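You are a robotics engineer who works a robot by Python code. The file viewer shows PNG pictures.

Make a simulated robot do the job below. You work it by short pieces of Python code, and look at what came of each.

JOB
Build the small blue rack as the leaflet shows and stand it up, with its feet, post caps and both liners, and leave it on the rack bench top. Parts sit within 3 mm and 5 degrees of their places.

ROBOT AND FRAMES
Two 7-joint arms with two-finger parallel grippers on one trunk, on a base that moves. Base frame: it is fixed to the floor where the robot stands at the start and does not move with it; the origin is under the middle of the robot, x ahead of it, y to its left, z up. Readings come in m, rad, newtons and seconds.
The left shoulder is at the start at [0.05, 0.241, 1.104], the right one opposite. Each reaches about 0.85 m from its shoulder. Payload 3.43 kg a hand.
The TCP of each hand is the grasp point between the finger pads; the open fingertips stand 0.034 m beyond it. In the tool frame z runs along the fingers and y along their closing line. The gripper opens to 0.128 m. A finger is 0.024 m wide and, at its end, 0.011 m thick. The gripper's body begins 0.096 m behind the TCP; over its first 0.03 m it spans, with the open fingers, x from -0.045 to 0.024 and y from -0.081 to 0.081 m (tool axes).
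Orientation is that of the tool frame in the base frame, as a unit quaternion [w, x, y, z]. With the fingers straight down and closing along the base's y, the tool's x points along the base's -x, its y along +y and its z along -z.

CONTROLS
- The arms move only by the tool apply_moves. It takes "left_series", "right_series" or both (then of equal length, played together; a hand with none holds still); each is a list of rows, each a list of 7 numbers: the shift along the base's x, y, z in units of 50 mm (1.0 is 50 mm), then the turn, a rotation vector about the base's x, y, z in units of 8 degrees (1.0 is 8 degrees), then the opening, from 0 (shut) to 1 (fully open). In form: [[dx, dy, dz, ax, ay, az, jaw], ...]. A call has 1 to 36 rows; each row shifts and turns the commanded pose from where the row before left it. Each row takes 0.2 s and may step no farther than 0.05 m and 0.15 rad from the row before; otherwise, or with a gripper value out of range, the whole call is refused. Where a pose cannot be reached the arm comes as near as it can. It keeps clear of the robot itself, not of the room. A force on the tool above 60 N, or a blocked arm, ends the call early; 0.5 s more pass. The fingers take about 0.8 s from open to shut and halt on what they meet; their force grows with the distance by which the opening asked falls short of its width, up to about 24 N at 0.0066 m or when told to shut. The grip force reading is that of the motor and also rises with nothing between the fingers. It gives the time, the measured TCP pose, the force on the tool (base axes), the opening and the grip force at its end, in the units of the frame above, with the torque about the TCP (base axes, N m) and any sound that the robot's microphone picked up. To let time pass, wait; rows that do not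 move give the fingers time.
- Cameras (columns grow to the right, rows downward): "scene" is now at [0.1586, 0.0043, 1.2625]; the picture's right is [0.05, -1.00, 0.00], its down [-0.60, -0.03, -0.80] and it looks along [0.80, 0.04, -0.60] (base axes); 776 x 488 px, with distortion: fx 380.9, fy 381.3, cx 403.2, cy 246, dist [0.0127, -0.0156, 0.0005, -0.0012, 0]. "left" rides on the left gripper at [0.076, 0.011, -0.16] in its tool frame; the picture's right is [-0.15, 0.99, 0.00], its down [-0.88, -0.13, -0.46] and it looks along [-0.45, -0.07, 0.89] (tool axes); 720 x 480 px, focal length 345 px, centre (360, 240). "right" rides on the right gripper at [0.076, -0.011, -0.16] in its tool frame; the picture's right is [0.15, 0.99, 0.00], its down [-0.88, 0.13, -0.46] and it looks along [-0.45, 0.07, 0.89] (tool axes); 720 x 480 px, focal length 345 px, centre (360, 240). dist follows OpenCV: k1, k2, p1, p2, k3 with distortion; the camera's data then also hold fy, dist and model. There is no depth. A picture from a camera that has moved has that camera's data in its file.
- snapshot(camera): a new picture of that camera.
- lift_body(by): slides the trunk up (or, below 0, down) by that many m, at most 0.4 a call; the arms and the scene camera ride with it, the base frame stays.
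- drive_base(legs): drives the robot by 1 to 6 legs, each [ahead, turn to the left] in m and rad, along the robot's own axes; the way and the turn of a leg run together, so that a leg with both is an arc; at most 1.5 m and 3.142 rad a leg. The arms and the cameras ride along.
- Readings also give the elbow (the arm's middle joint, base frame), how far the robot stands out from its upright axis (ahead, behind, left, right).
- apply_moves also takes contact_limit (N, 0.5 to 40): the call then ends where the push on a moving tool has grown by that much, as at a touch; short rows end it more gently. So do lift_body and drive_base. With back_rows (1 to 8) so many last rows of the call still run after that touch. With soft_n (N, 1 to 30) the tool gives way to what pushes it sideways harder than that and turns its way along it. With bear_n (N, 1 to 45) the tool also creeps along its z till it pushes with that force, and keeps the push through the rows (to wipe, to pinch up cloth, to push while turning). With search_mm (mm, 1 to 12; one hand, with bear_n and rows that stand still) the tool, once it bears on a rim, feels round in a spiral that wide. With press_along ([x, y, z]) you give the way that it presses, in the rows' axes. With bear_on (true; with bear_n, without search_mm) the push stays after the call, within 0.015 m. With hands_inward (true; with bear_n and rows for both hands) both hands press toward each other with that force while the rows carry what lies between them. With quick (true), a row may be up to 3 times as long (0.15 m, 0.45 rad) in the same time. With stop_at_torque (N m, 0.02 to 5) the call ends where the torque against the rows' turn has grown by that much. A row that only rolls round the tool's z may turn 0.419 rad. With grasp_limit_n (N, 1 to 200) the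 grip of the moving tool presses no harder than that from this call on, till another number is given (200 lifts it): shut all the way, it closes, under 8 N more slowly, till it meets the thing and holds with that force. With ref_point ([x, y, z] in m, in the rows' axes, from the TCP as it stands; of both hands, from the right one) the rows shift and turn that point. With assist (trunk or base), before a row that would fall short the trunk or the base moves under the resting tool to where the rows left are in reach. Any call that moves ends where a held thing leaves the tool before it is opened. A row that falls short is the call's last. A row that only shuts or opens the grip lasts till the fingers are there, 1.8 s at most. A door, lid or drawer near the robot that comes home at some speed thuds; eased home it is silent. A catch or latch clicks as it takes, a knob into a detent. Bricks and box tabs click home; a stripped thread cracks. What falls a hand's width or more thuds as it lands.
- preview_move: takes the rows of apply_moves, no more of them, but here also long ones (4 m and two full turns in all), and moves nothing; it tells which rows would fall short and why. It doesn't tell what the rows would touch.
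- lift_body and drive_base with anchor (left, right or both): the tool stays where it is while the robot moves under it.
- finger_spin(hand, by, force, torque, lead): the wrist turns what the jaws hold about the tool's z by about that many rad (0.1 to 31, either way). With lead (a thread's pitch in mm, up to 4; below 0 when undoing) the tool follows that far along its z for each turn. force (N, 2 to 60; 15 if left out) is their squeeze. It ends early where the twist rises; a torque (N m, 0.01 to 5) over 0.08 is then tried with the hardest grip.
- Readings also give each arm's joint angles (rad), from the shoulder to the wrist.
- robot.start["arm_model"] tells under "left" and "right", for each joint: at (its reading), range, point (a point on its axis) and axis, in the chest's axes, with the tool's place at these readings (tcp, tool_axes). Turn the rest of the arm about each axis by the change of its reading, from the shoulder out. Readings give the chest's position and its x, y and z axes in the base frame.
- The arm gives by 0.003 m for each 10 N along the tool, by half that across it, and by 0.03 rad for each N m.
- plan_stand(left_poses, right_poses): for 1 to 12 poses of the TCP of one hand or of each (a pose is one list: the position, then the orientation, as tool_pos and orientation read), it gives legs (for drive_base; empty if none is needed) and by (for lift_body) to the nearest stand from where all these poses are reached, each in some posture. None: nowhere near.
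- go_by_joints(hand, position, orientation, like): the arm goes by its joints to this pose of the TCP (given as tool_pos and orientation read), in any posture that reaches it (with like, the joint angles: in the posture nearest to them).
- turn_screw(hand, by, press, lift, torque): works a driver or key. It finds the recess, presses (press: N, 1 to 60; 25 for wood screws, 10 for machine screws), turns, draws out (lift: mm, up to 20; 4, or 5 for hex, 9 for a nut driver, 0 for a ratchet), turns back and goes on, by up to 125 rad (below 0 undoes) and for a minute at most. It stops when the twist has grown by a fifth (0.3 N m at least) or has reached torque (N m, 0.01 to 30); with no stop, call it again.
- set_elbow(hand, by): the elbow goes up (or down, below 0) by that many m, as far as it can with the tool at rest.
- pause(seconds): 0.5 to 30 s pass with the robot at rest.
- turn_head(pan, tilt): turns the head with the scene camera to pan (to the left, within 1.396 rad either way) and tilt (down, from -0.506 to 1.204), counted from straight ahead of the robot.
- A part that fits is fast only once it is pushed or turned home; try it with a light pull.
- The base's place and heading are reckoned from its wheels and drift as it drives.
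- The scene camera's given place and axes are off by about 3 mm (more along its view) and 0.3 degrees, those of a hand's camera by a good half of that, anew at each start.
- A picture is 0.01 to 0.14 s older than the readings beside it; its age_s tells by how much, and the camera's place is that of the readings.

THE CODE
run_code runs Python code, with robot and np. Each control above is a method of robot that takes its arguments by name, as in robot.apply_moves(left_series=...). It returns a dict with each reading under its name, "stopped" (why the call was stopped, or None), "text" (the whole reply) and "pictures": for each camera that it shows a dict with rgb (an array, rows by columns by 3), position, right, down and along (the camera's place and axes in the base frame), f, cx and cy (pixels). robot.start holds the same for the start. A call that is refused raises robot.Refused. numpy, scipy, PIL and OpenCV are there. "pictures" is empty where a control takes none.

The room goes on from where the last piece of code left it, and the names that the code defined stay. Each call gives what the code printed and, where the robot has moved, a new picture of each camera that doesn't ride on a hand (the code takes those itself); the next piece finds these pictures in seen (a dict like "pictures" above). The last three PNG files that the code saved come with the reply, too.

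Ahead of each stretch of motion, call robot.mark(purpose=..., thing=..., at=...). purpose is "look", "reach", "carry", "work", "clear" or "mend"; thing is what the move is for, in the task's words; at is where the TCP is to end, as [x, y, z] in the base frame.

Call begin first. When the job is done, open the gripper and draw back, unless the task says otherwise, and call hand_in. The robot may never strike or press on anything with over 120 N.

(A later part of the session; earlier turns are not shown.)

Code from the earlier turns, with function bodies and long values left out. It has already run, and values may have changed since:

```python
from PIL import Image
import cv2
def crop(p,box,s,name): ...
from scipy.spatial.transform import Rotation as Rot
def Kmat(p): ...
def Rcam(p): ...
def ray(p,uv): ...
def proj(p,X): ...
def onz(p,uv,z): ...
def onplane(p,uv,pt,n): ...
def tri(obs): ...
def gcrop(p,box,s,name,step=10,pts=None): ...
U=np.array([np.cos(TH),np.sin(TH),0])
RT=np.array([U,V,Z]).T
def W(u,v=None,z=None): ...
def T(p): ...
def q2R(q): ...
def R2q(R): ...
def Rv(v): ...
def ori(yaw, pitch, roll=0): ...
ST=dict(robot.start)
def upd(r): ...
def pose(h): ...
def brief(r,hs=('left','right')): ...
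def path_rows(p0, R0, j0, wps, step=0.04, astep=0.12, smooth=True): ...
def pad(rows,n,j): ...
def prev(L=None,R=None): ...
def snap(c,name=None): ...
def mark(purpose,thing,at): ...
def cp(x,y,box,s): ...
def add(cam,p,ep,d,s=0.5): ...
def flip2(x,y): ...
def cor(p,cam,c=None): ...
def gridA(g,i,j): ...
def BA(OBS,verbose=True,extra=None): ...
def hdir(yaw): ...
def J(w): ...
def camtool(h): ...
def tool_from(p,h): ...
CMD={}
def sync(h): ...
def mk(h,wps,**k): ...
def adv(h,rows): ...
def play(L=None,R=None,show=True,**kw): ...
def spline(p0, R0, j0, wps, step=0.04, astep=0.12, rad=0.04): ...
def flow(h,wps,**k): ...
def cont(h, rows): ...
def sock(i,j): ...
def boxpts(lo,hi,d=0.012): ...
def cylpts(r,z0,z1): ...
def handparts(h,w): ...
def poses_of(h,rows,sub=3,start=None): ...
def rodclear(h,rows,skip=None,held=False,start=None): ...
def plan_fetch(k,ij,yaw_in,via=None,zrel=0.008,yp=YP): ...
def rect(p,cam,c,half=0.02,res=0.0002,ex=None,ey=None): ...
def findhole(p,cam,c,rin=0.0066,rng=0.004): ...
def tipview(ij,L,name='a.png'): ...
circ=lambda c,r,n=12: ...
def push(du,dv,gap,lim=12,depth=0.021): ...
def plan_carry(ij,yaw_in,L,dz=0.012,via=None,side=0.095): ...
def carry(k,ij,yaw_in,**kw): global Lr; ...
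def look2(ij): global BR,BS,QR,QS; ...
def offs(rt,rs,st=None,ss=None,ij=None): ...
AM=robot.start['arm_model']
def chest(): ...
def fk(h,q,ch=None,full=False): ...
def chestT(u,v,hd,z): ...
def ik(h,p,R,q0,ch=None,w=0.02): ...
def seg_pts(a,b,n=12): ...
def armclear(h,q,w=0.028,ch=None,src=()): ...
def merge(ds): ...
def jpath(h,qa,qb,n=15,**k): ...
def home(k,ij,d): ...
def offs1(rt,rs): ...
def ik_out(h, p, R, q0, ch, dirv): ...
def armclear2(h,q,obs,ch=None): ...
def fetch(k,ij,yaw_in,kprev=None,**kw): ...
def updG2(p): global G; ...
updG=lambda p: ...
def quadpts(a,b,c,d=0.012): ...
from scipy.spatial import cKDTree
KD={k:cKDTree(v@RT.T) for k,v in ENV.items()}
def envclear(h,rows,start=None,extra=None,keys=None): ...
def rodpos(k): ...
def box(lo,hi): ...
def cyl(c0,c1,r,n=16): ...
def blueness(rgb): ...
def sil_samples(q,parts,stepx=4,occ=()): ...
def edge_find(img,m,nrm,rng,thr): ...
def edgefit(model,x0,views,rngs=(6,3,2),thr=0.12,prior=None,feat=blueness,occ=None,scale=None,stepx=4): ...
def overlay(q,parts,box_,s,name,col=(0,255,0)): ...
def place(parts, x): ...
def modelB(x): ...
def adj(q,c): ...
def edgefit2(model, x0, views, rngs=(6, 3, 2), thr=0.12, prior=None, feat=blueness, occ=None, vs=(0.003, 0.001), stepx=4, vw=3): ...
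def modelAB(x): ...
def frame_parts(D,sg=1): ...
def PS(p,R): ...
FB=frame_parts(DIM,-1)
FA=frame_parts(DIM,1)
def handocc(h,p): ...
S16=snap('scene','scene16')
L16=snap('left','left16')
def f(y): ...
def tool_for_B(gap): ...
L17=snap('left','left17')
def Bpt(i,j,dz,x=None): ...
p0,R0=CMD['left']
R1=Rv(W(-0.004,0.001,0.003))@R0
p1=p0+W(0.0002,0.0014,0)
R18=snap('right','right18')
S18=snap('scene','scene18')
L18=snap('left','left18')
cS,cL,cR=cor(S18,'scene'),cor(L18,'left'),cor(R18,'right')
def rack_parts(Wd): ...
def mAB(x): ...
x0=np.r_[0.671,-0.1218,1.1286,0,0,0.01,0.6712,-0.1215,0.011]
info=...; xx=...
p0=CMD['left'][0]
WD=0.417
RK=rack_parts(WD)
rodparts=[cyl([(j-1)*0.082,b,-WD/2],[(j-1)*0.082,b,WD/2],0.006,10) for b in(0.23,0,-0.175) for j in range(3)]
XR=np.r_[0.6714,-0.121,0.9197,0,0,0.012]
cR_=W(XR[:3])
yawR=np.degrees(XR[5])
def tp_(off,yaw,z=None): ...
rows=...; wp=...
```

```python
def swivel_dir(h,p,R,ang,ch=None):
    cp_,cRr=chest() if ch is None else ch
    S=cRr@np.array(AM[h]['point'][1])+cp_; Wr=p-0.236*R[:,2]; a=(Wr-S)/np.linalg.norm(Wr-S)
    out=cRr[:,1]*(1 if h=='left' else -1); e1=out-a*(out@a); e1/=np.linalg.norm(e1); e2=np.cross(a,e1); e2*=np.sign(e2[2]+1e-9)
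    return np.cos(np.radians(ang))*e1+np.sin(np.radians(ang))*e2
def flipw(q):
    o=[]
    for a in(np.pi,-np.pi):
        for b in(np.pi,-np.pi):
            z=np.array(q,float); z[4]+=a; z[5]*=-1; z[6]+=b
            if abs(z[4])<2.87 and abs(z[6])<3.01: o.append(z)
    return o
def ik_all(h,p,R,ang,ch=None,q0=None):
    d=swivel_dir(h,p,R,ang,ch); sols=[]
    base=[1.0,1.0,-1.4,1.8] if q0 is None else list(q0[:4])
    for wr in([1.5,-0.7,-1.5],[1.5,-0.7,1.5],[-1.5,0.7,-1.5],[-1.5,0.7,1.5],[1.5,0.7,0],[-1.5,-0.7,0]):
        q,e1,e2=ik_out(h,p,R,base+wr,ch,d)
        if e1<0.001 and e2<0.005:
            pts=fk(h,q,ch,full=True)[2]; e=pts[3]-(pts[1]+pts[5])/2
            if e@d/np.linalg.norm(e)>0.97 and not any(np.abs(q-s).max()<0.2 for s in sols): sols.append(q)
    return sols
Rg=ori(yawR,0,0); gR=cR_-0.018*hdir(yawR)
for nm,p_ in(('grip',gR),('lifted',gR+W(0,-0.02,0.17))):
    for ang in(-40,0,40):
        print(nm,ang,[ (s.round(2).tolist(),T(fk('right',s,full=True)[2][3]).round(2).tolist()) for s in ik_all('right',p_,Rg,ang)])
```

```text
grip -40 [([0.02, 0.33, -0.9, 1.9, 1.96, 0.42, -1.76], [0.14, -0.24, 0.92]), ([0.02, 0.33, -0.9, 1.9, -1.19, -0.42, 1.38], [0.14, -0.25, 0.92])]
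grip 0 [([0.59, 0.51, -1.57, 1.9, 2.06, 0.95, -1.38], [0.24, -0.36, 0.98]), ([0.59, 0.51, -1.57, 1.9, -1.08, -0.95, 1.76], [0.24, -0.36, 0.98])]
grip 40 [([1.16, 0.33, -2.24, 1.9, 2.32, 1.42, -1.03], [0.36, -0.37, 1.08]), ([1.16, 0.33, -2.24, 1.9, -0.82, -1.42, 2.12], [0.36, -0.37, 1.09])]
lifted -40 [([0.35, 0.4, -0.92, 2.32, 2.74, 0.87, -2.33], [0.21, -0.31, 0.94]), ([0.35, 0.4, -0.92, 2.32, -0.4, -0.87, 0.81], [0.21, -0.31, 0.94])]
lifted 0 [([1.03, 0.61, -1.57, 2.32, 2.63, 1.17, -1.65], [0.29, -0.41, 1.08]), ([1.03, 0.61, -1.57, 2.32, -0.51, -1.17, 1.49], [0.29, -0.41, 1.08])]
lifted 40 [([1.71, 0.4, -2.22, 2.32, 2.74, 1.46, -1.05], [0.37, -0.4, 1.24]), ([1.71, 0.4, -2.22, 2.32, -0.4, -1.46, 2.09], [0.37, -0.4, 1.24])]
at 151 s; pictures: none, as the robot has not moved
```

```python
gcrop(S16,(20,225,340,305),4.5,'a.png')
cS16,cL16=cor(S16,'scene'),cor(L16,'left')
def blob(p,uv,kind,r=14):
    x,y=int(round(uv[0])),int(round(uv[1])); sub=p['rgb'][max(0,y-r):y+r+1,max(0,x-r):x+r+1].astype(float)
    m=(blueness(sub)>0.12) if kind=='cap' else (sub.max(2)<0.55*np.median(sub.max(2)))
    n,lab,stt,cen=cv2.connectedComponentsWithStats(m.astype(np.uint8))
    if n<2: return None
    k=1+np.argmin([np.hypot(c[0]-(x-max(0,x-r)),c[1]-(y-max(0,y-r)))-0.02*s[4] for c,s in zip(cen[1:],stt[1:])]); return cen[k]+[max(0,x-r),max(0,y-r)]
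SM={'f1':(233,242),'f2':(201,255),'f3':(176,264),'f4':(82,276),'c4':(38,291),'c1':(292,288),'c2':(316,285),'c3':(305,246)}
POS={}
for k,uv in SM.items():
    b=blob(S16,uv,'cap' if k[0]=='c' else 'foot'); POS[k]=onz(cS16,b,0.7105)
    out=[k,T(POS[k])]
    for pp in (L16,L17):
        q=cor(pp,'left'); u_=proj(q,POS[k])
        if 10<u_[0]<710 and 10<u_[1]<310:
            b=blob(pp,u_,'cap' if k[0]=='c' else 'foot',12)
            if b is not None: out.append(T(onz(q,b,0.7105)))
    print(*out)
p0=CMD['left'][0]
clr=mk('left',[(None,None,J(0.04)),(p0+[0,0,0.04],None,None,0.02)])
pw=POS['f3']+W(-0.07,0.02,0.15); Rw=ori(3,56)
Lw=spline(*cont('left',clr),[(W(0.73,0.12,1.215),None,None),(W(0.86,0.32,1.12),ori(3,70),None),(pw,Rw,J(0.045))],rad=0.04)
print(envclear('left',clr+Lw)); prev(L=clr+Lw)
```

```text
f1 [1.0564 0.2058 0.7105] [1.0587 0.2018 0.7105] [1.0569 0.2011 0.7105]
f2 [1.0387 0.2724 0.7105] [1.0322 0.2655 0.7105] [1.0484 0.2948 0.7105]
f3 [1.0282 0.3247 0.7105] [1.027  0.3232 0.7105]
f4 [1.0552 0.514  0.7105] [1.0559 0.5141 0.7105] [1.0582 0.5106 0.7105]
c4 [1.0415 0.594  0.7105]
c1 [0.8846 0.0923 0.7105] [0.8849 0.0912 0.7105] [0.8834 0.0907 0.7105]
c2 [0.8771 0.0439 0.7105] [0.8777 0.0424 0.7105] [0.8763 0.0423 0.7105]
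c3 [0.9933 0.0498 0.7105] [0.9934 0.0484 0.7105] [0.9921 0.0477 0.7105]
{'leaflet': (0.015, 'cam')}
23 rows: every row is in reach
at 151 s; pictures: scene, a.png
```

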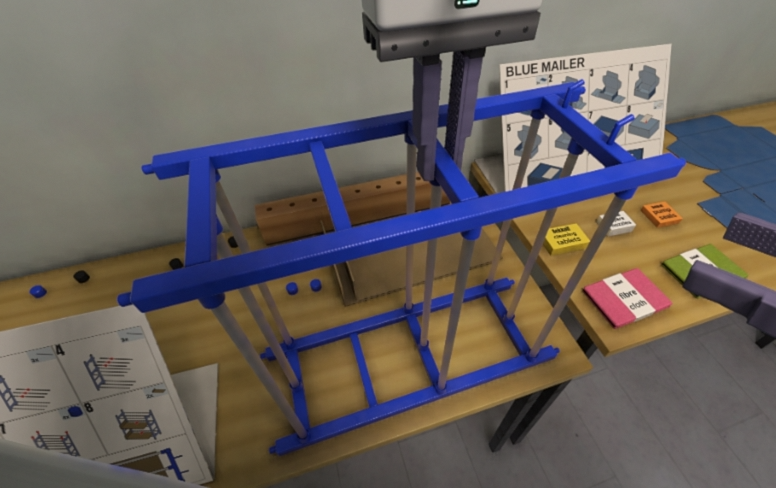

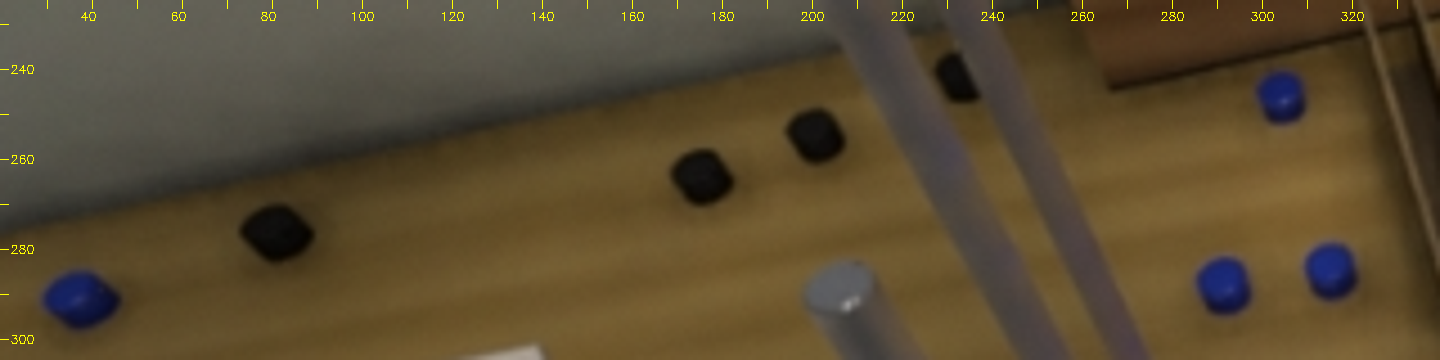

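```python
pw=POS['f3']+W(-0.035,0.01,0.12); Rw=ori(3,56)
Lw=spline(*cont('left',clr),[(W(0.73,0.12,1.215),None,None),(W(0.92,0.32,1.12),ori(3,72),None),(W(0.985,0.335,0.93),ori(3,60),None),(pw,Rw,J(0.045))],rad=0.04)
print(envclear('left',clr+Lw)); r=prev(L=clr+Lw); assert r['text'].startswith('every')
mark("clear","second side frame",pw); r=play(L=clr+Lw)
def densify(parts,d=0.008):
    out=[]
    for Pp in parts:
        if len(Pp)==8:
            lo,hi=Pp.min(0),Pp.max(0); out.append(boxpts(lo,hi,d))
        else:
            n=len(Pp)//2; a,b=Pp[:n],Pp[n:]; k=int(np.linalg.norm(a[0]-b[0])/d)+2
            out.append(np.vstack([a[::2]+t*(b[::2]-a[::2]) for t in np.linspace(0,1,k)]))
    return np.vstack(out)
hooks=[box([s*0.04-0.003,-0.2,WD/2+0.007],[s*0.04+0.003,-0.172,WD/2+0.04]) for s in(-1,1)]
RACKPTS=densify(RK+rodparts+hooks,0.006)
def setrack(x): KD['rack']=cKDTree(place([RACKPTS],x)[0])
setrack(XR)
def qclear(h,q,w=0.07,ch=None,keys=None):
    p,R,pts,_=fk(h,q,ch,full=True); out={}
    parts={n:(Pp@R.T+p,0) for n,Pp in handparts(h,w).items()}
    parts['fore']=(seg_pts(pts[3],pts[5],20),0.037); parts['elbow']=(pts[3:4],0.06); parts['upper']=(seg_pts(pts[1],pts[3],15),0.055)
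    for n,(Xw,rad) in parts.items():
        for k,t in KD.items():
            if keys and k not in keys: continue
            d=t.query(Xw,distance_upper_bound=0.2)[0].min()-rad
            if d<out.get(k,(0.1,))[0]: out[k]=(round(float(d),3),n)
    return out
print('left now',qclear('left',ST['left_joint angles'],0.045))
qa=np.array(ST['right_joint angles'])
ppre=W(0.525,-0.15,0.92); Rpre=ori(15,0)
for ang in(0,15):
  for qb in ik_all('right',ppre,Rpre,ang):
    if qb[4]>0 and qb[5]>0:
        qs=[qa+t*(qb-qa) for t in np.linspace(0,1,12)]
        print(ang,qb.round(2),merge([qclear('right',z) for z in qs]),[T(fk('right',z)[0]).round(2).tolist() for z in qs[::3]])
```

```text
{'wall': (0.072, 'fing'), 'leaflet': (0.047, 'cam')}
25 rows: every row is in reach
t 157.8 stopped: None
  left T [0.9936 0.3386 0.8307] z [ 0.5549  0.0221 -0.8317] y [-0.0516  0.9986 -0.0079] F [-0.6  0.3 -0.5] M [ 0.01 -0.01 -0.01] w 0.0437 gf 0.0 
     elbow [0.6454 0.4498 1.1961] q [1.461, 1.244, -2.086, 1.34, 1.038, -0.56, 1.122]
  > left joints allow a turn about the tool's z of: [4.189, -1.92]
   read-cmd mm [0.4 3.9 0.2] mrad [-8.1  4.3 -0.8]
left now {'wall': (0.07, 'fing'), 'leaflet': (0.054, 'cam')}
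0 [ 0.43  0.98 -1.57  2.14  1.56  0.71 -0.98] {'rack': (0.008, 'fing')} [[0.46, -0.3, 1.14], [0.5, -0.31, 1.05], [0.53, -0.27, 0.98], [0.54, -0.2, 0.93]]
15 [ 0.8   0.93 -2.01  2.14  1.67  0.94 -0.96] {'rack': (0.003, 'fing')} [[0.46, -0.3, 1.14], [0.51, -0.31, 1.06], [0.54, -0.28, 0.98], [0.54, -0.21, 0.93]]
15 [ 0.56  0.97 -1.72  2.14  1.6   0.78 -0.98] {'rack': (0.005, 'fing')} [[0.46, -0.3, 1.14], [0.5, -0.31, 1.05], [0.53, -0.28, 0.98], [0.54, -0.21, 0.93]]
at 158 s; pictures: scene
```

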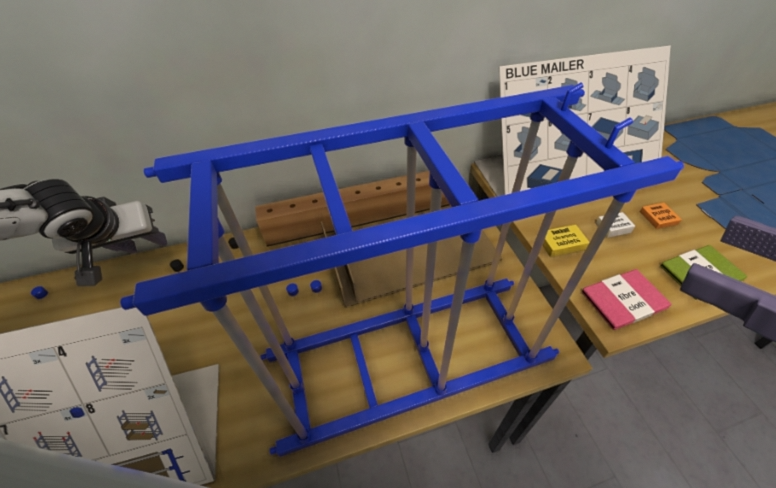

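```python
ppre=W(0.485,-0.185,0.925); Rpre=ori(20,0)
qb=[s for s in ik_all('right',ppre,Rpre,0) if s[4]>0 and s[5]>0][0]
qs=[qa+t*(qb-qa) for t in np.linspace(0,1,12)]
c=merge([qclear('right',z) for z in qs]); print(qb.round(2),c)
assert c['rack'][0]>0.03
mark("reach","rack",gR)
r=upd(robot.go_by_joints(hand='right',position=ppre.tolist(),orientation=R2q(Rpre),like=qb.tolist())); brief(r,['right']); CMD['right']=(ppre,Rpre)
wp=[(W(0.55,-0.13,0.92),ori(14,0),None),(W(0.60,-0.122,0.92),ori(6,0),None),(gR,Rg,None),(gR+W(0,-0.02,0.125),None,None),(None,Rv(U*np.pi/2)@Rg,None),(gR+W(0,0.01,0.017),None,None),(gR+W(0,-0.02,0.17),None,None),(None,Rg,None),(None,Rv(-U*np.pi/2)@Rg,None),(gR+W(0,-0.02,0.07),None,None)]
rows=path_rows(*CMD['right'],0.5,wp,step=0.05,astep=0.3)
print(len(rows),robot.preview_move(right_series=rows)['text'])
R19=snap('right','right19'); S19=snap('scene','scene19')
crop(np.ascontiguousarray(R19['rgb'][::-1,::-1]),(0,100,720,480),1.6,'b.png')
```

```text
[ 0.43  1.18 -1.57  2.15  1.23  0.68 -0.61] {'rack': (0.028, 'fing')}
Traceback (most recent call last):
  File "code73", line 6, in <module>
    assert c['rack'][0]>0.03
           ^^^^^^^^^^^^^^^^^
AssertionError
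at 158 s; pictures: none, as the robot has not moved
```

```python
mark("reach","rack",gR)
r=upd(robot.go_by_joints(hand='right',position=ppre.tolist(),orientation=R2q(Rpre),like=qb.tolist())); brief(r,['right']); CMD['right']=(ppre,Rpre)
wp=[(W(0.55,-0.13,0.92),ori(14,0),None),(W(0.60,-0.122,0.92),ori(6,0),None),(gR,Rg,None),(gR+W(0,-0.02,0.125),None,None),(None,Rv(U*np.pi/2)@Rg,None),(gR+W(0,0.01,0.017),None,None),(gR+W(0,-0.02,0.17),None,None),(None,Rg,None),(None,Rv(-U*np.pi/2)@Rg,None),(gR+W(0,-0.02,0.07),None,None)]
rows=path_rows(*CMD['right'],0.5,wp,step=0.05,astep=0.3)
print(len(rows),robot.preview_move(right_series=rows)['text'])
R19=snap('right','right19'); S19=snap('scene','scene19')
crop(np.ascontiguousarray(R19['rgb'][::-1,::-1]),(0,100,720,480),1.6,'b.png')
```

```text
t 161.1 stopped: None
  right T [ 0.4858 -0.1846  0.9257] z [ 0.9393  0.343  -0.0021] y [-0.343   0.9393 -0.0024] F [ 0.1 -0.7  1. ] M [0.   0.02 0.01] w 0.0699 gf 0.1 
     elbow [ 0.0713 -0.4326  1.0896] q [0.377, 1.199, -1.499, 2.189, 1.246, 0.641, -0.627]
36 every row is in reach
at 161 s; pictures: scene, b.png
```

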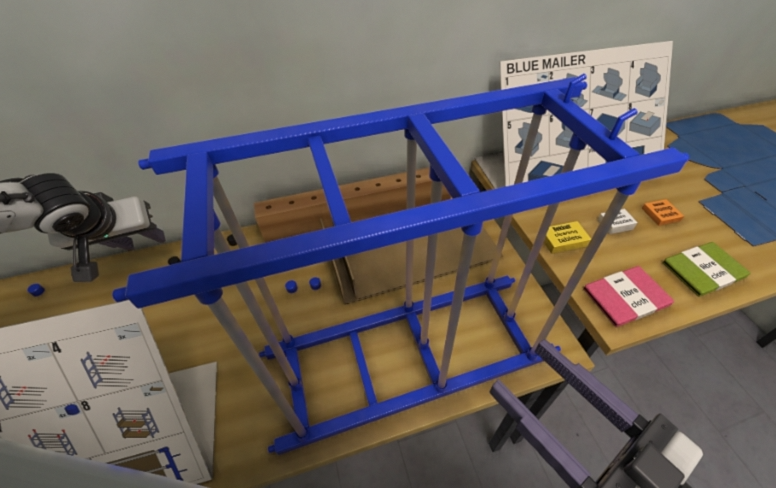

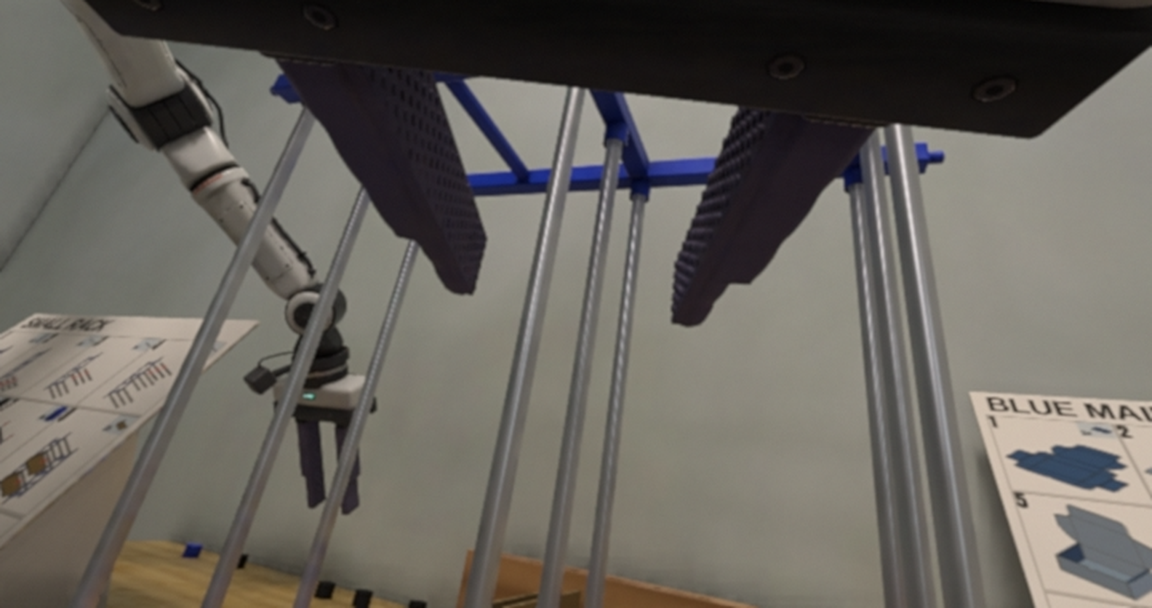

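```python
R=flow('right',[(W(0.55,-0.13,0.92),ori(14,0),None),(W(0.60,-0.122,0.92),ori(6,0),J(0.05)),(gR,Rg,J(0.035))],step=0.025,rad=0.015)
print(envclear('right',R,keys=['rack']))
r=play(R=R)
R20=snap('right','right20')
r=play(R=mk('right',[(None,None,0)]))
R21=snap('right','right21')
Image.fromarray(np.hstack([R20['rgb'][:360,200:520],R21['rgb'][:360,200:520]])).resize((1280,720)).save('a.png')
```

```text
{'rack': (0.012, 'fing')}
t 163.2 stopped: None
  right T [ 0.6553 -0.121   0.9202] z [ 0.9999  0.0129 -0.0055] y [-0.0129  0.9999  0.0019] F [-0.2 -0.1 -0.7] M [ 0.    0.02 -0.03] w 0.0346 gf 0.1 
     elbow [ 0.2006 -0.3266  0.953 ] q [0.37, 0.483, -1.314, 1.892, 2.002, 0.763, -1.501]
  > right joints allow a turn about the tool's z of: [2.618, -2.269]
   read-cmd mm [1.9 0.2 0.5] mrad [1.8 5.5 0.9]
t 163.9 stopped: None
  right T [ 0.6552 -0.1208  0.9203] z [ 0.9999  0.0158 -0.0027] y [-0.0158  0.9999  0.0016] F [0.  0.3 0.1] M [ 0.02 -0.01  0.01] w 0.0114 gf 24.2 
     elbow [ 0.2006 -0.3266  0.953 ] q [0.37, 0.483, -1.312, 1.892, 2.002, 0.763, -1.503]
  > right joints allow a turn about the tool's z of: [2.618, -2.269]
   read-cmd mm [1.8 0.4 0.6] mrad [1.6 2.7 3.8]
at 164 s; pictures: scene, a.png
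```

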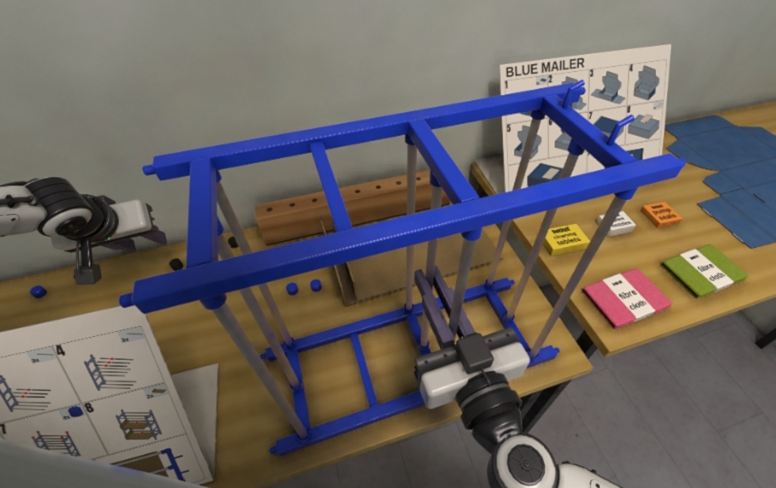

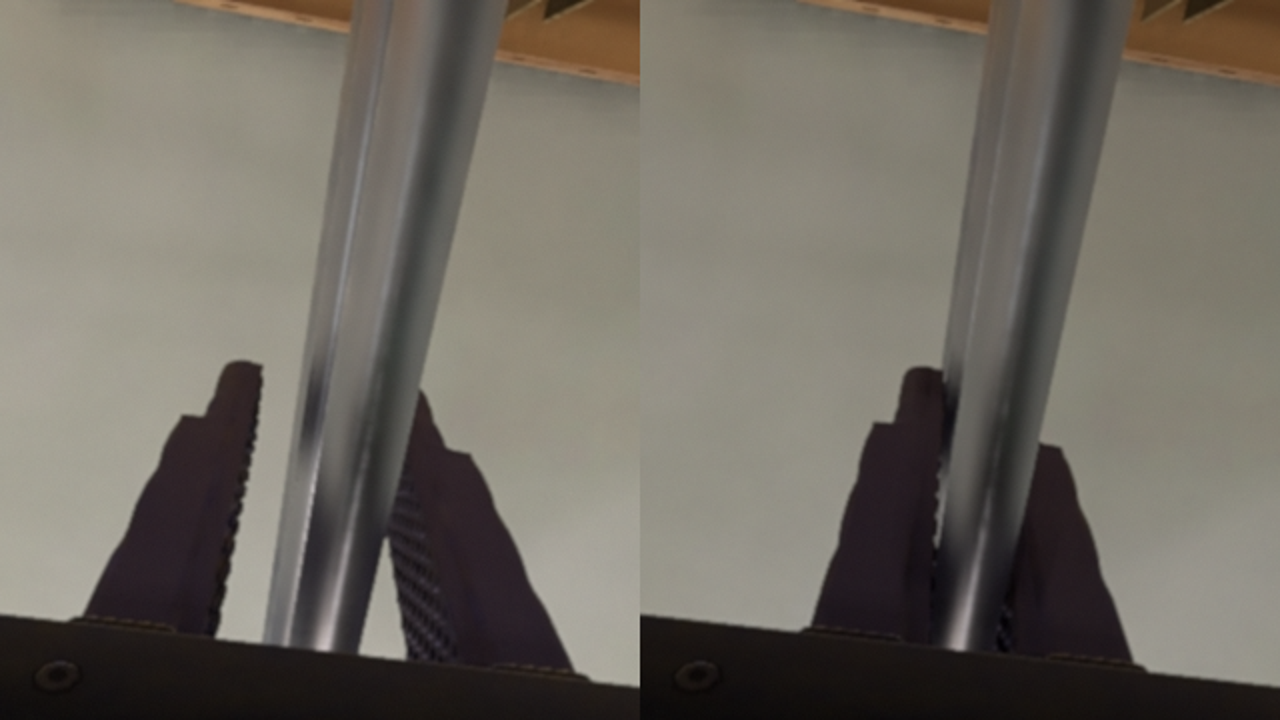

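```python
p0=CMD['right'][0]
mark("carry","rack",gR+W(0,0.01,0.017))
r=play(R=mk('right',[(p0+[0,0,0.03],None,None,0.0075)]))
def fitrack(x0,cams=('scene',),rngs=(8,4,2),model=None,show=True,extra_occ=True):
    pics=[snap(c) for c in cams]; vs=[cor(p,c) for p,c in zip(pics,cams)]
    pr,pl=snap('right'),snap('left'); oc=handocc('right',pr)+handocc('left',pl)
    parts=RK if model is None else model
    Rr=RT@Rv(x0[3:6])
    def m(y): 
        Rw=Rv(W(y[3:6]))@Rr; t=W(x0[:3]+y[:3]); return [Pp@Rw.T+t for Pp in parts]
    y,info=edgefit2(m,np.zeros(6),vs,rngs=rngs,occ=[oc+place(rodparts,x0)]*len(vs),vs=(0.002,0.0007))
    x=np.r_[x0[:3]+y[:3],Rot.from_matrix(Rv(y[3:6])@Rv(x0[3:6])).as_rotvec()]
    if show: print('rack',x,'moved',(y*1000).round(1),info['n'],info['med'])
    return x,info
x1,info=fitrack(XR+[0,0,0.028,0,0,0]); overlay(info['views'][0],place(RK,x1),(0,0,776,488),1.6,'a.png')
```

```text
t 165.3 stopped: None
  right T [ 0.6546 -0.122   0.9492] z [0.9999 0.0116 0.001 ] y [-0.0116  0.9999 -0.0058] F [-0.1 -0.2 -7.7] M [-0.14  0.1  -0.03] w 0.0113 gf 24.1 
     elbow [ 0.2027 -0.3336  0.9547] q [0.396, 0.501, -1.304, 1.983, 2.105, 0.791, -1.611]
  > right joints allow a turn about the tool's z of: [2.443, -2.269]
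   read-cmd mm [ 1.2 -0.8 -0.5] mrad [-5.7 -1.  -0.4]
rack [ 0.6708 -0.1231  0.9491 -0.0065 -0.0007  0.0141] moved [-0.6 -2.1  1.4 -6.5 -0.8  2.1] [878] [0.24]
at 165 s; pictures: scene, a.png
```

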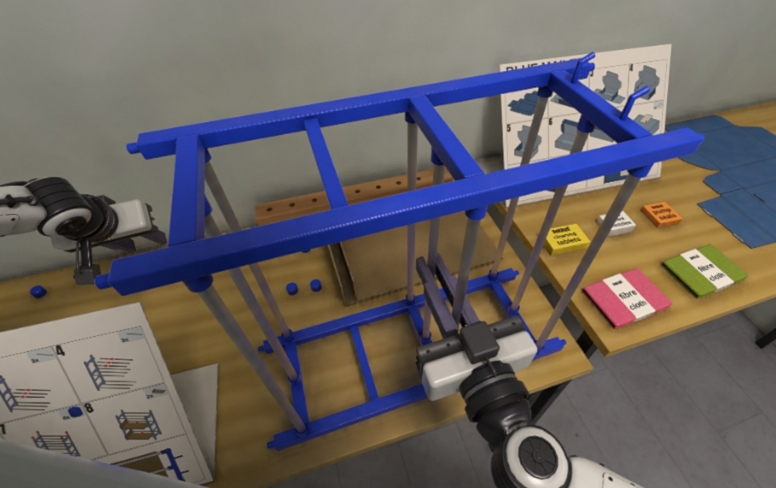

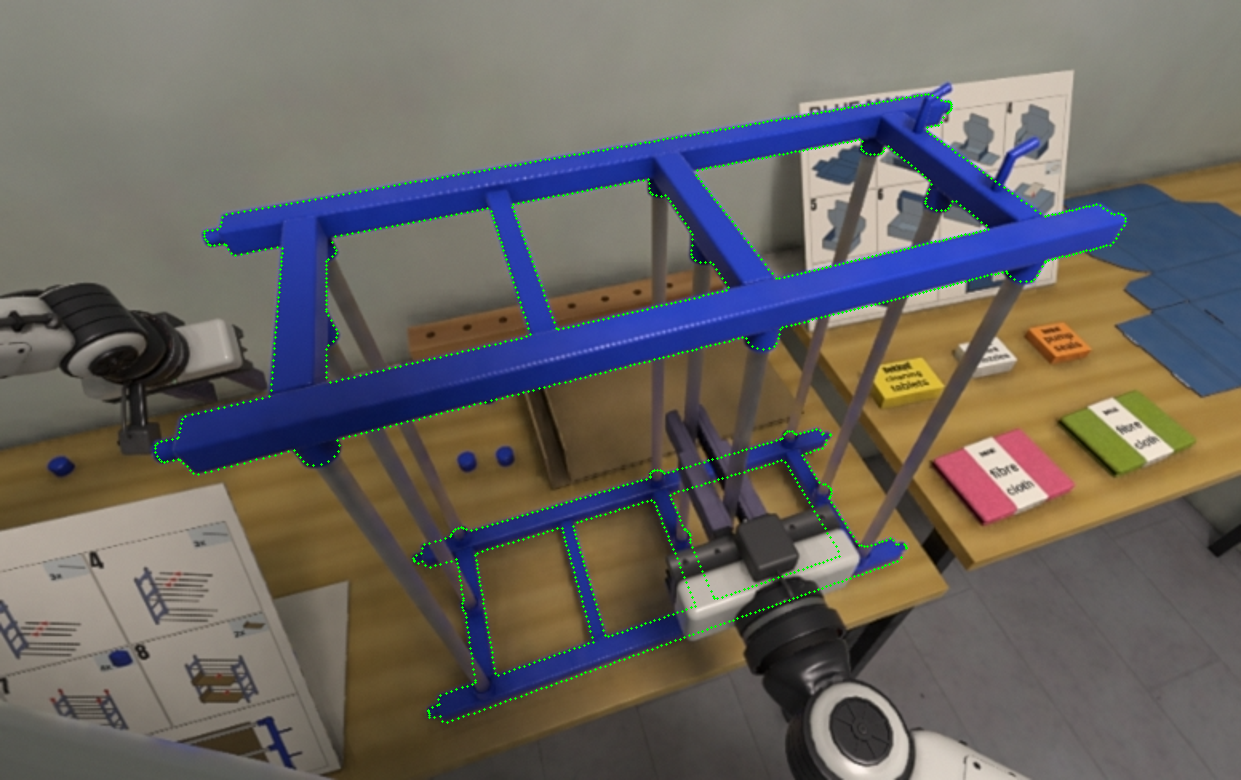

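```python
tp,Rt=CMD['right']
RinR=Rt.T@RT@Rv(x1[3:6]); tinR=Rt.T@(W(x1[:3])-tp); print(tinR)
HELD=RACKPTS@RinR.T+tinR
def ease(n): t=np.arange(1,n+1)/n; return 0.5*t+0.5*(3*t**2-2*t**3)
def rows_from(h,poses,j):
    p,R=CMD[h]; rows=[]
    for q,Q in poses:
        rows.append([float(v) for v in(*((q-p)/0.05),*(Rot.from_matrix(Q@R.T).as_rotvec()/np.radians(8)),j)]); p,R=q,Q
    return rows
def tool_for_rack(c,Rw): 
    Rt=Rw@RinR.T; return c-Rt@tinR,Rt
def low(Rw,pts=RACKPTS): return -(pts@Rw.T)[:,2].min()
def roll_path(th0,th1,c0,c1,vmid,n,margin=0.03,pts=RACKPTS,yaw0=0.012,yaw1=0.0):
    ts=np.r_[0,ease(n)]; Rws=[RT@Rv([0,0,yaw0+(yaw1-yaw0)*t])@Rv([th0+(th1-th0)*t,0,0]) for t in ts]
    need=np.array([0.703+low(Rw,pts)+margin for Rw in Rws]); need[0]=c0[2]; need[-1]=c1[2]
    z=need.copy()
    for _ in range(6):
        z[1:-1]=np.maximum(need[1:-1],(z[:-2]+2*z[1:-1]+z[2:])/4)
    out=[]
    for t,Rw,zz in list(zip(ts,Rws,z))[1:]:
        c=c0+(c1-c0)*t; c[1]+=(vmid-(c0[1]+c1[1])/2)*np.sin(np.pi*t); c[2]=zz; out.append(tool_for_rack(W(c),Rw))
    return out
cU=np.array([0.67,-0.11,0.9375])
ps=roll_path(x1[3],np.pi/2,x1[:3].copy(),cU+[0,0,0.025],-0.145,20)
R=rows_from('right',ps,0); print(np.abs(np.array(R)[:,:3]).max(),np.abs(np.array(R)[:,3]).max())
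print(envclear('right',R,extra=HELD,keys=['leaflet','bench2','stuff2','mailer','tabs'])); prev(R=R)
pts=fk('left',ST['left_joint angles'],full=True)[2]; armp=np.vstack([seg_pts(pts[1],pts[3]),seg_pts(pts[3],pts[5])])
print('left arm',min(cKDTree(HELD@Q.T+q).query(armp)[0].min() for q,Q in ps)-0.06)
for nm,(du,dv) in {'A front':(-0.082,0.2085),'A rear':(0.082,0.2085),'B front':(-0.082,-0.2085),'B rear':(0.082,-0.2085)}.items():
    for yaw in ((-30,-60,-90) if dv>0 else (-55,-75)):
        Rr=ori(yaw,56); p_=W(cU[0]+du,cU[1]+dv,1.225+0.045)-0.01*hdir(yaw)
        q,e1,e2=ik_out('left',p_,Rr,[2.0,0.5,-1.7,1.5,2.0,-1.4,1.0],None,swivel_dir('left',p_,Rr,10)); print(nm,yaw,q.round(2),round(e1,3),round(e2,3))
```

```text
[ 0.0006 -0.0021  0.0173]
0.2851924275554296 0.6964507884882787
{'bench2': (0.051, 'held'), 'tabs': (0.058, 'held'), 'table': (0.025, 'held'), 'leaflet': (0.039, 'held'), 'stuff2': (0.061, 'held')}
20 rows: every row is in reach
left arm 0.09992237359076409
A front -30 [ 2.97  0.96 -1.77  2.35  2.22 -1.59  1.34] 0.0 0.0
A front -60 [ 2.97  1.21 -1.85  2.33  2.28 -1.49  0.69] 0.0 0.0
A front -90 [ 2.97  1.3  -2.02  2.21  2.44 -1.46 -0.01] 0.0 0.0
A rear -30 [ 2.7   1.08 -1.94  2.07  1.84 -1.55  0.93] 0.0 0.0
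A rear -60 [ 2.75  1.21 -2.05  1.96  2.05 -1.43  0.23] 0.0 0.0
A rear -90 [ 2.61  1.19 -2.01  1.72  2.3  -1.5  -0.44] 0.0 0.0
B front -55 [ 2.34 -0.15 -1.7   1.16  1.91 -1.27  0.9 ] 0.0 0.0
B front -75 [ 2.3  -0.04 -1.71  1.21  2.04 -1.15  0.49] 0.0 0.0
B rear -55 [ 2.14 -0.13 -1.73  0.72  1.87 -1.3   0.43] 0.0 0.0
B rear -75 [ 2.1  -0.09 -1.73  0.64  2.08 -1.28 -0.04] 0.0 0.0
at 165 s; pictures: scene
```

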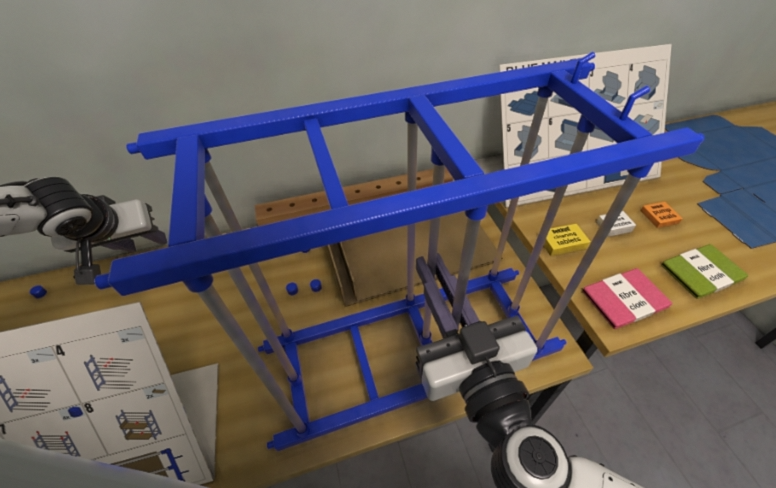

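```python
pp=[]
for (du,dv),yaw in [((-0.082,0.2085),-60),((0.082,0.2085),-40),((-0.082,-0.2085),-72),((0.082,-0.2085),-58)]:
    for z in(1.275,1.245): pp.append(PS(W(cU[0]+du,cU[1]+dv,z)-0.01*hdir(yaw),ori(yaw,56)))
r=robot.plan_stand(left_poses=pp); print(r['text'])
if not r['legs']:
    mark("carry","rack",ps[-1][0]-[0,0,0.025])
    r=play(R=R)
    x2,info=fitrack(np.r_[cU+[0,0,0.025],np.pi/2,0,0]); overlay(info['views'][0],place(RK,x2),(0,0,776,488),1.6,'a.png')
```

```text
legs: [[0.0, -0.785], [0.1061, 0.0], [0.0, 0.785]]
by: 0.0
at 165 s; pictures: scene
```

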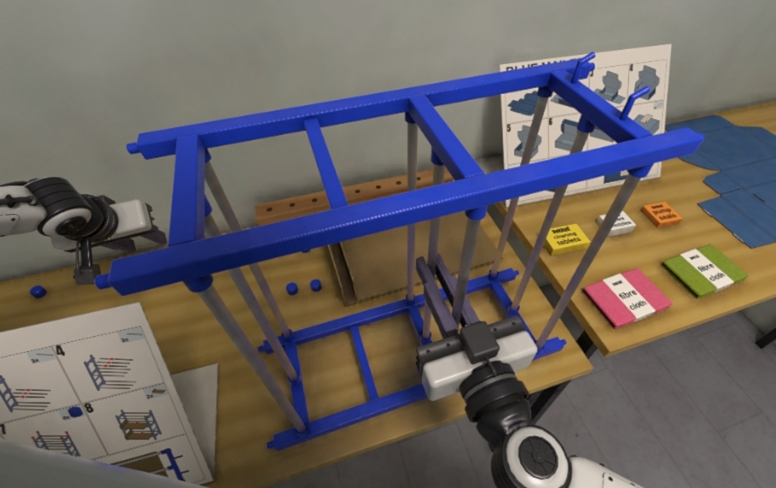

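```python
def ok(h,ps_):
    r=robot.plan_stand(**{h+'_poses':ps_}); return r['legs'] is not None and len(r['legs'])==0 and abs(r['by'])<1e-6
for cu,cv in[(0.67,-0.11),(0.70,-0.07),(0.70,-0.03)]:
    for nm,(du,dv),yaws in [('Af',(-0.082,0.2085),(-30,-60,-90)),('Ar',(0.082,0.2085),(-20,-50)),('Bf',(-0.082,-0.2085),(-70,-90,-110)),('Br',(0.082,-0.2085),(-55,-75,-95))]:
        print(cu,cv,nm,[(yaw,pt,ok('left',[PS(W(cu+du,cv+dv,z)-0.01*hdir(yaw),ori(yaw,pt)) for z in(1.27,1.245)])) for pt in(56,45) for yaw in yaws])
```

```text
0.67 -0.11 Af [(-30, 56, True), (-60, 56, True), (-90, 56, True), (-30, 45, False), (-60, 45, False), (-90, 45, True)]
0.67 -0.11 Ar [(-20, 56, True), (-50, 56, True), (-20, 45, True), (-50, 45, True)]
0.67 -0.11 Bf [(-70, 56, False), (-90, 56, False), (-110, 56, False), (-70, 45, True), (-90, 45, True), (-110, 45, False)]
0.67 -0.11 Br [(-55, 56, False), (-75, 56, False), (-95, 56, False), (-55, 45, False), (-75, 45, False), (-95, 45, False)]
0.7 -0.07 Af [(-30, 56, True), (-60, 56, True), (-90, 56, True), (-30, 45, False), (-60, 45, True), (-90, 45, True)]
0.7 -0.07 Ar [(-20, 56, True), (-50, 56, True), (-20, 45, True), (-50, 45, True)]
0.7 -0.07 Bf [(-70, 56, False), (-90, 56, False), (-110, 56, False), (-70, 45, True), (-90, 45, True), (-110, 45, False)]
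0.7 -0.07 Br [(-55, 56, False), (-75, 56, False), (-95, 56, False), (-55, 45, False), (-75, 45, False), (-95, 45, False)]
0.7 -0.03 Af [(-30, 56, True), (-60, 56, True), (-90, 56, True), (-30, 45, False), (-60, 45, True), (-90, 45, True)]
0.7 -0.03 Ar [(-20, 56, True), (-50, 56, True), (-20, 45, True), (-50, 45, True)]
0.7 -0.03 Bf [(-70, 56, True), (-90, 56, True), (-110, 56, False), (-70, 45, True), (-90, 45, True), (-110, 45, True)]
0.7 -0.03 Br [(-55, 56, False), (-75, 56, False), (-95, 56, False), (-55, 45, True), (-75, 45, False), (-95, 45, False)]
at 165 s; pictures: scene
```

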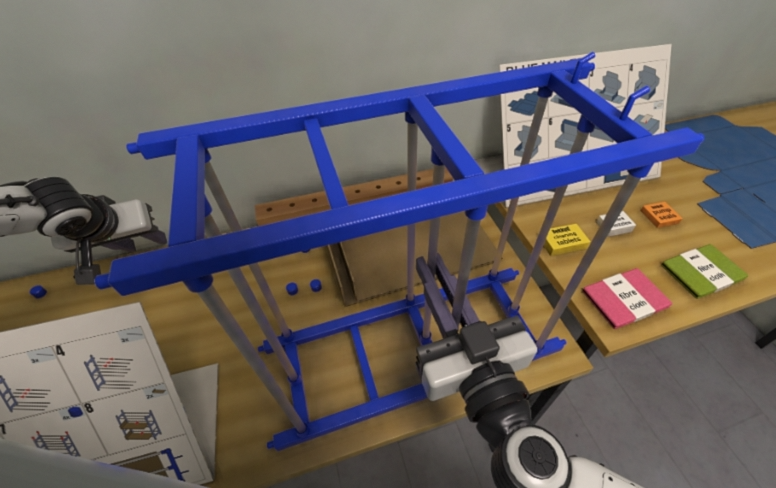

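```python
def pv(h,wp,step=0.09,astep=0.35):
    rows=path_rows(*CMD[h],0.3,wp,step=step,astep=astep); t=robot.preview_move(**{h+'_series':rows})['text']; return 'ok' if t.startswith('every') else f'{len(rows)}:'+t[27:150]
for cu,cv in[(0.67,-0.11),(0.68,-0.07)]:
    for nm,(du,dv),yaw in [('Bf',(-0.082,-0.2085),-75),('Br',(0.082,-0.2085),-58),('Af',(-0.082,0.2085),-75)]:
        for pt in(56,48,42):
            e=W(cu+du,cv+dv,1.275)-0.01*hdir(yaw)
            print(cu,cv,nm,pt,pv('left',[(W(0.96,0.30,1.1),ori(0,pt),None),(W(0.87,0.2,1.29),ori(-25,pt),None),(e+[0,0,0.01],ori(yaw,pt),None),(e-[0,0,0.04],None,None)]))
```

```text
0.67 -0.11 Bf 56 ok
0.67 -0.11 Bf 48 ok
0.67 -0.11 Bf 42 ok
0.67 -0.11 Br 56 ok
0.67 -0.11 Br 48 ok
0.67 -0.11 Br 42 ok
0.67 -0.11 Af 56 ok
0.67 -0.11 Af 48 ok
0.67 -0.11 Af 42 ok
0.68 -0.07 Bf 56 ok
0.68 -0.07 Bf 48 ok
0.68 -0.07 Bf 42 ok
0.68 -0.07 Br 56 ok
0.68 -0.07 Br 48 ok
0.68 -0.07 Br 42 ok
0.68 -0.07 Af 56 ok
0.68 -0.07 Af 48 ok
0.68 -0.07 Af 42 ok
at 165 s; pictures: scene
```

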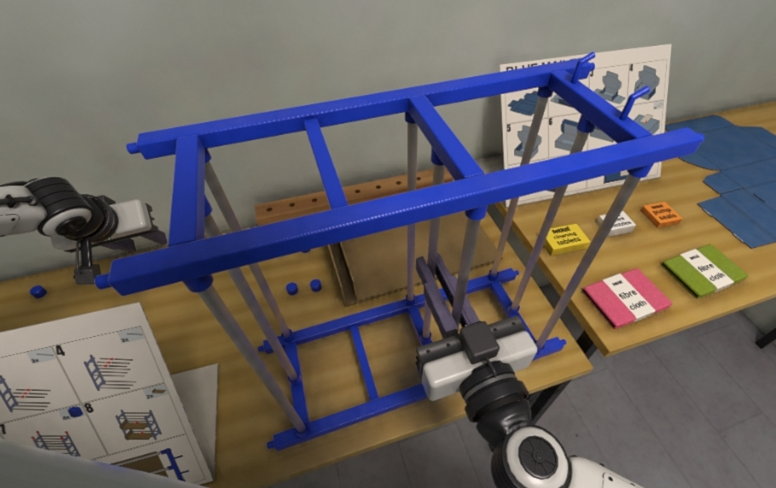

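```python
cU=np.array([0.67,-0.09,0.9375])
ps=roll_path(x1[3],np.pi/2,x1[:3].copy(),cU+[0,0,0.025],-0.145,20)
R=rows_from('right',ps,0)
print(envclear('right',R,extra=HELD,keys=['leaflet','bench2','stuff2','mailer','tabs'])); r=prev(R=R); assert r['text'].startswith('every')
mark("carry","rack",ps[-1][0]-[0,0,0.025])
r=play(R=R)
x2,info=fitrack(np.r_[cU+[0,0,0.025],np.pi/2,0,0]); overlay(info['views'][0],place(RK,x2),(0,0,776,488),1.6,'a.png')
```

```text
{'bench2': (0.057, 'held'), 'tabs': (0.058, 'held'), 'table': (0.025, 'held'), 'leaflet': (0.041, 'held'), 'stuff2': (0.075, 'held')}
20 rows: every row is in reach
t 171.0 stopped: None
  right T [ 0.653  -0.0905  0.9647] z [ 1.      0.0001 -0.0026] y [ 0.0026 -0.0052  1.    ] F [ 0.1 -0.1 -7.4] M [-0.01 -0.05  0.04] w 0.0113 gf 23.6 
     elbow [ 0.1608 -0.2385  0.9132] q [0.063, 0.278, -0.99, 2.014, 2.164, 0.585, -0.442]
  > right joints allow a turn about the tool's z of: [0.175, -3.84]
   read-cmd mm [0.3 0.1 0. ] mrad [-1.3  0.5 -0.6]
rack [ 0.6696 -0.0887  0.9676  1.5776  0.0063 -0.0068] moved [-0.4  1.3  5.1  6.8  8.4 -0.3] [758] [0.33]
at 171 s; pictures: scene, a.png
```

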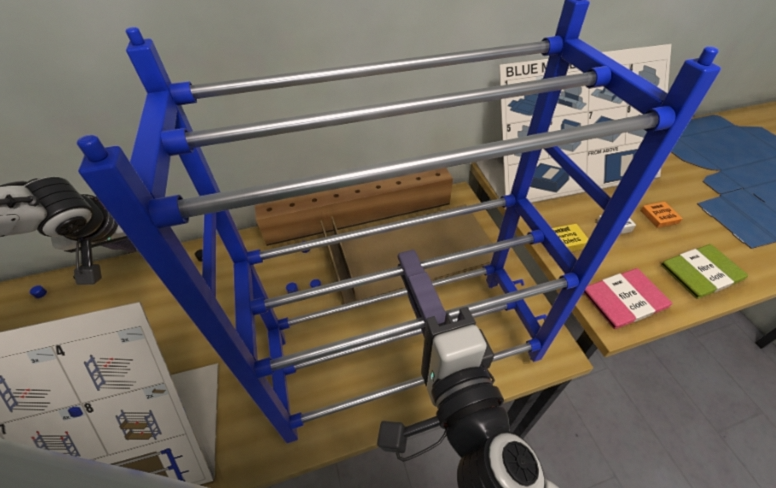

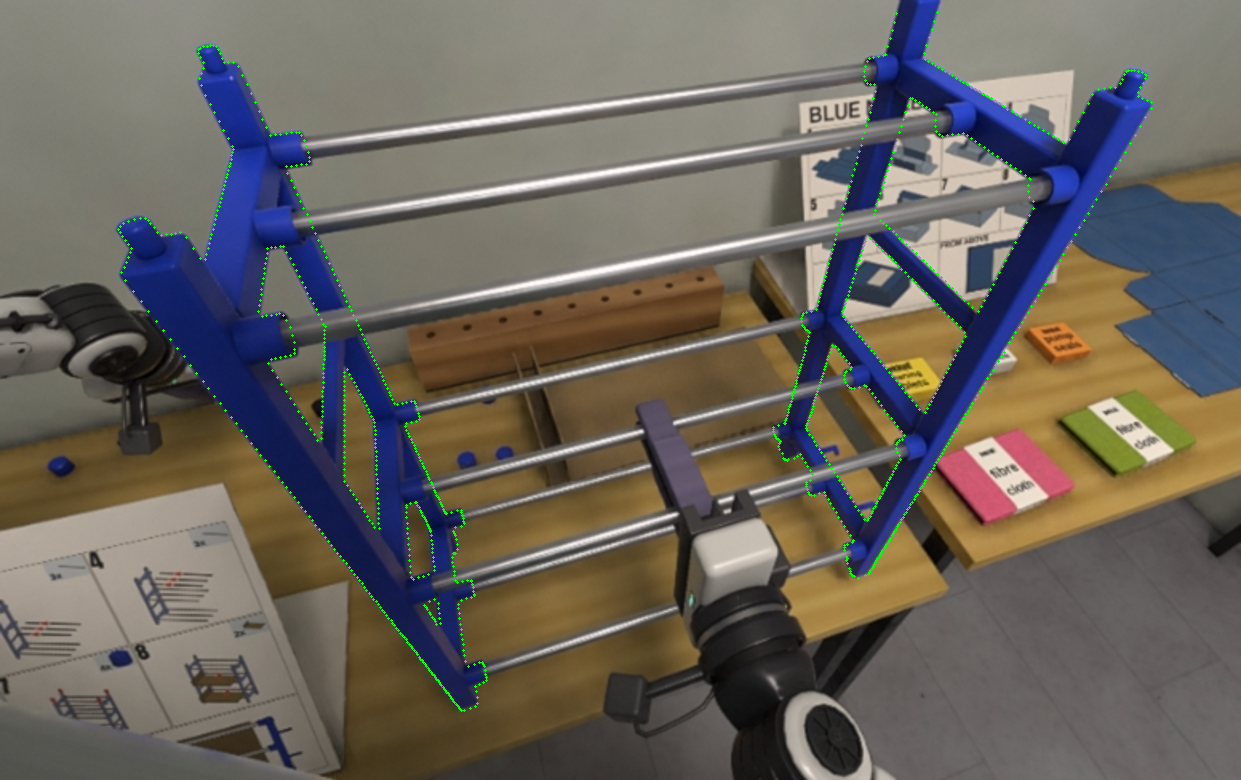

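```python
p0,R0=CMD['right']; R1=Rv(W(-0.005,-0.005,0))@R0
r=play(R=mk('right',[(p0-[0,0,0.02],R1,None,0.005),(p0-[0,0,0.04],None,None,0.002)]),contact_limit=7.5)
x3,info=fitrack(np.r_[cU,np.pi/2,0,0])
L20=snap('left','left20'); crop(np.ascontiguousarray(L20['rgb'][::-1,::-1]),(0,100,720,480),1.6,'b.png')
```

```text
t 174.2 stopped: stopped in row 12 (right hand): the force on the tool changed by as much as was asked; the commanded pose now lies on the row's line, as far along as the tool got
  right T [ 0.6515 -0.0916  0.9361] z [ 1.      0.0001 -0.0011] y [0.0011 0.0009 1.    ] F [-0.3  0.8 -2.1] M [ 0.02  0.14 -0.14] w 0.0113 gf 24.2 
     elbow [ 0.1495 -0.2264  0.9122] q [0.012, 0.26, -0.955, 1.925, 2.002, 0.497, -0.307]
  > right joints allow a turn about the tool's z of: [0.0, -3.84]
  > stopped in row 12 (right hand): the force on the tool changed by as much as was asked; the commanded pose now lies on the row's line, as far along as the tool got
   read-cmd mm [0. 0. 0.] mrad [0. 0. 0.]
rack [ 0.6697 -0.0897  0.9384  1.5733  0.0012 -0.001 ] moved [-0.3  0.3  0.9  2.5  1.4  0.1] [733] [0.32]
at 174 s; pictures: scene, b.png
```

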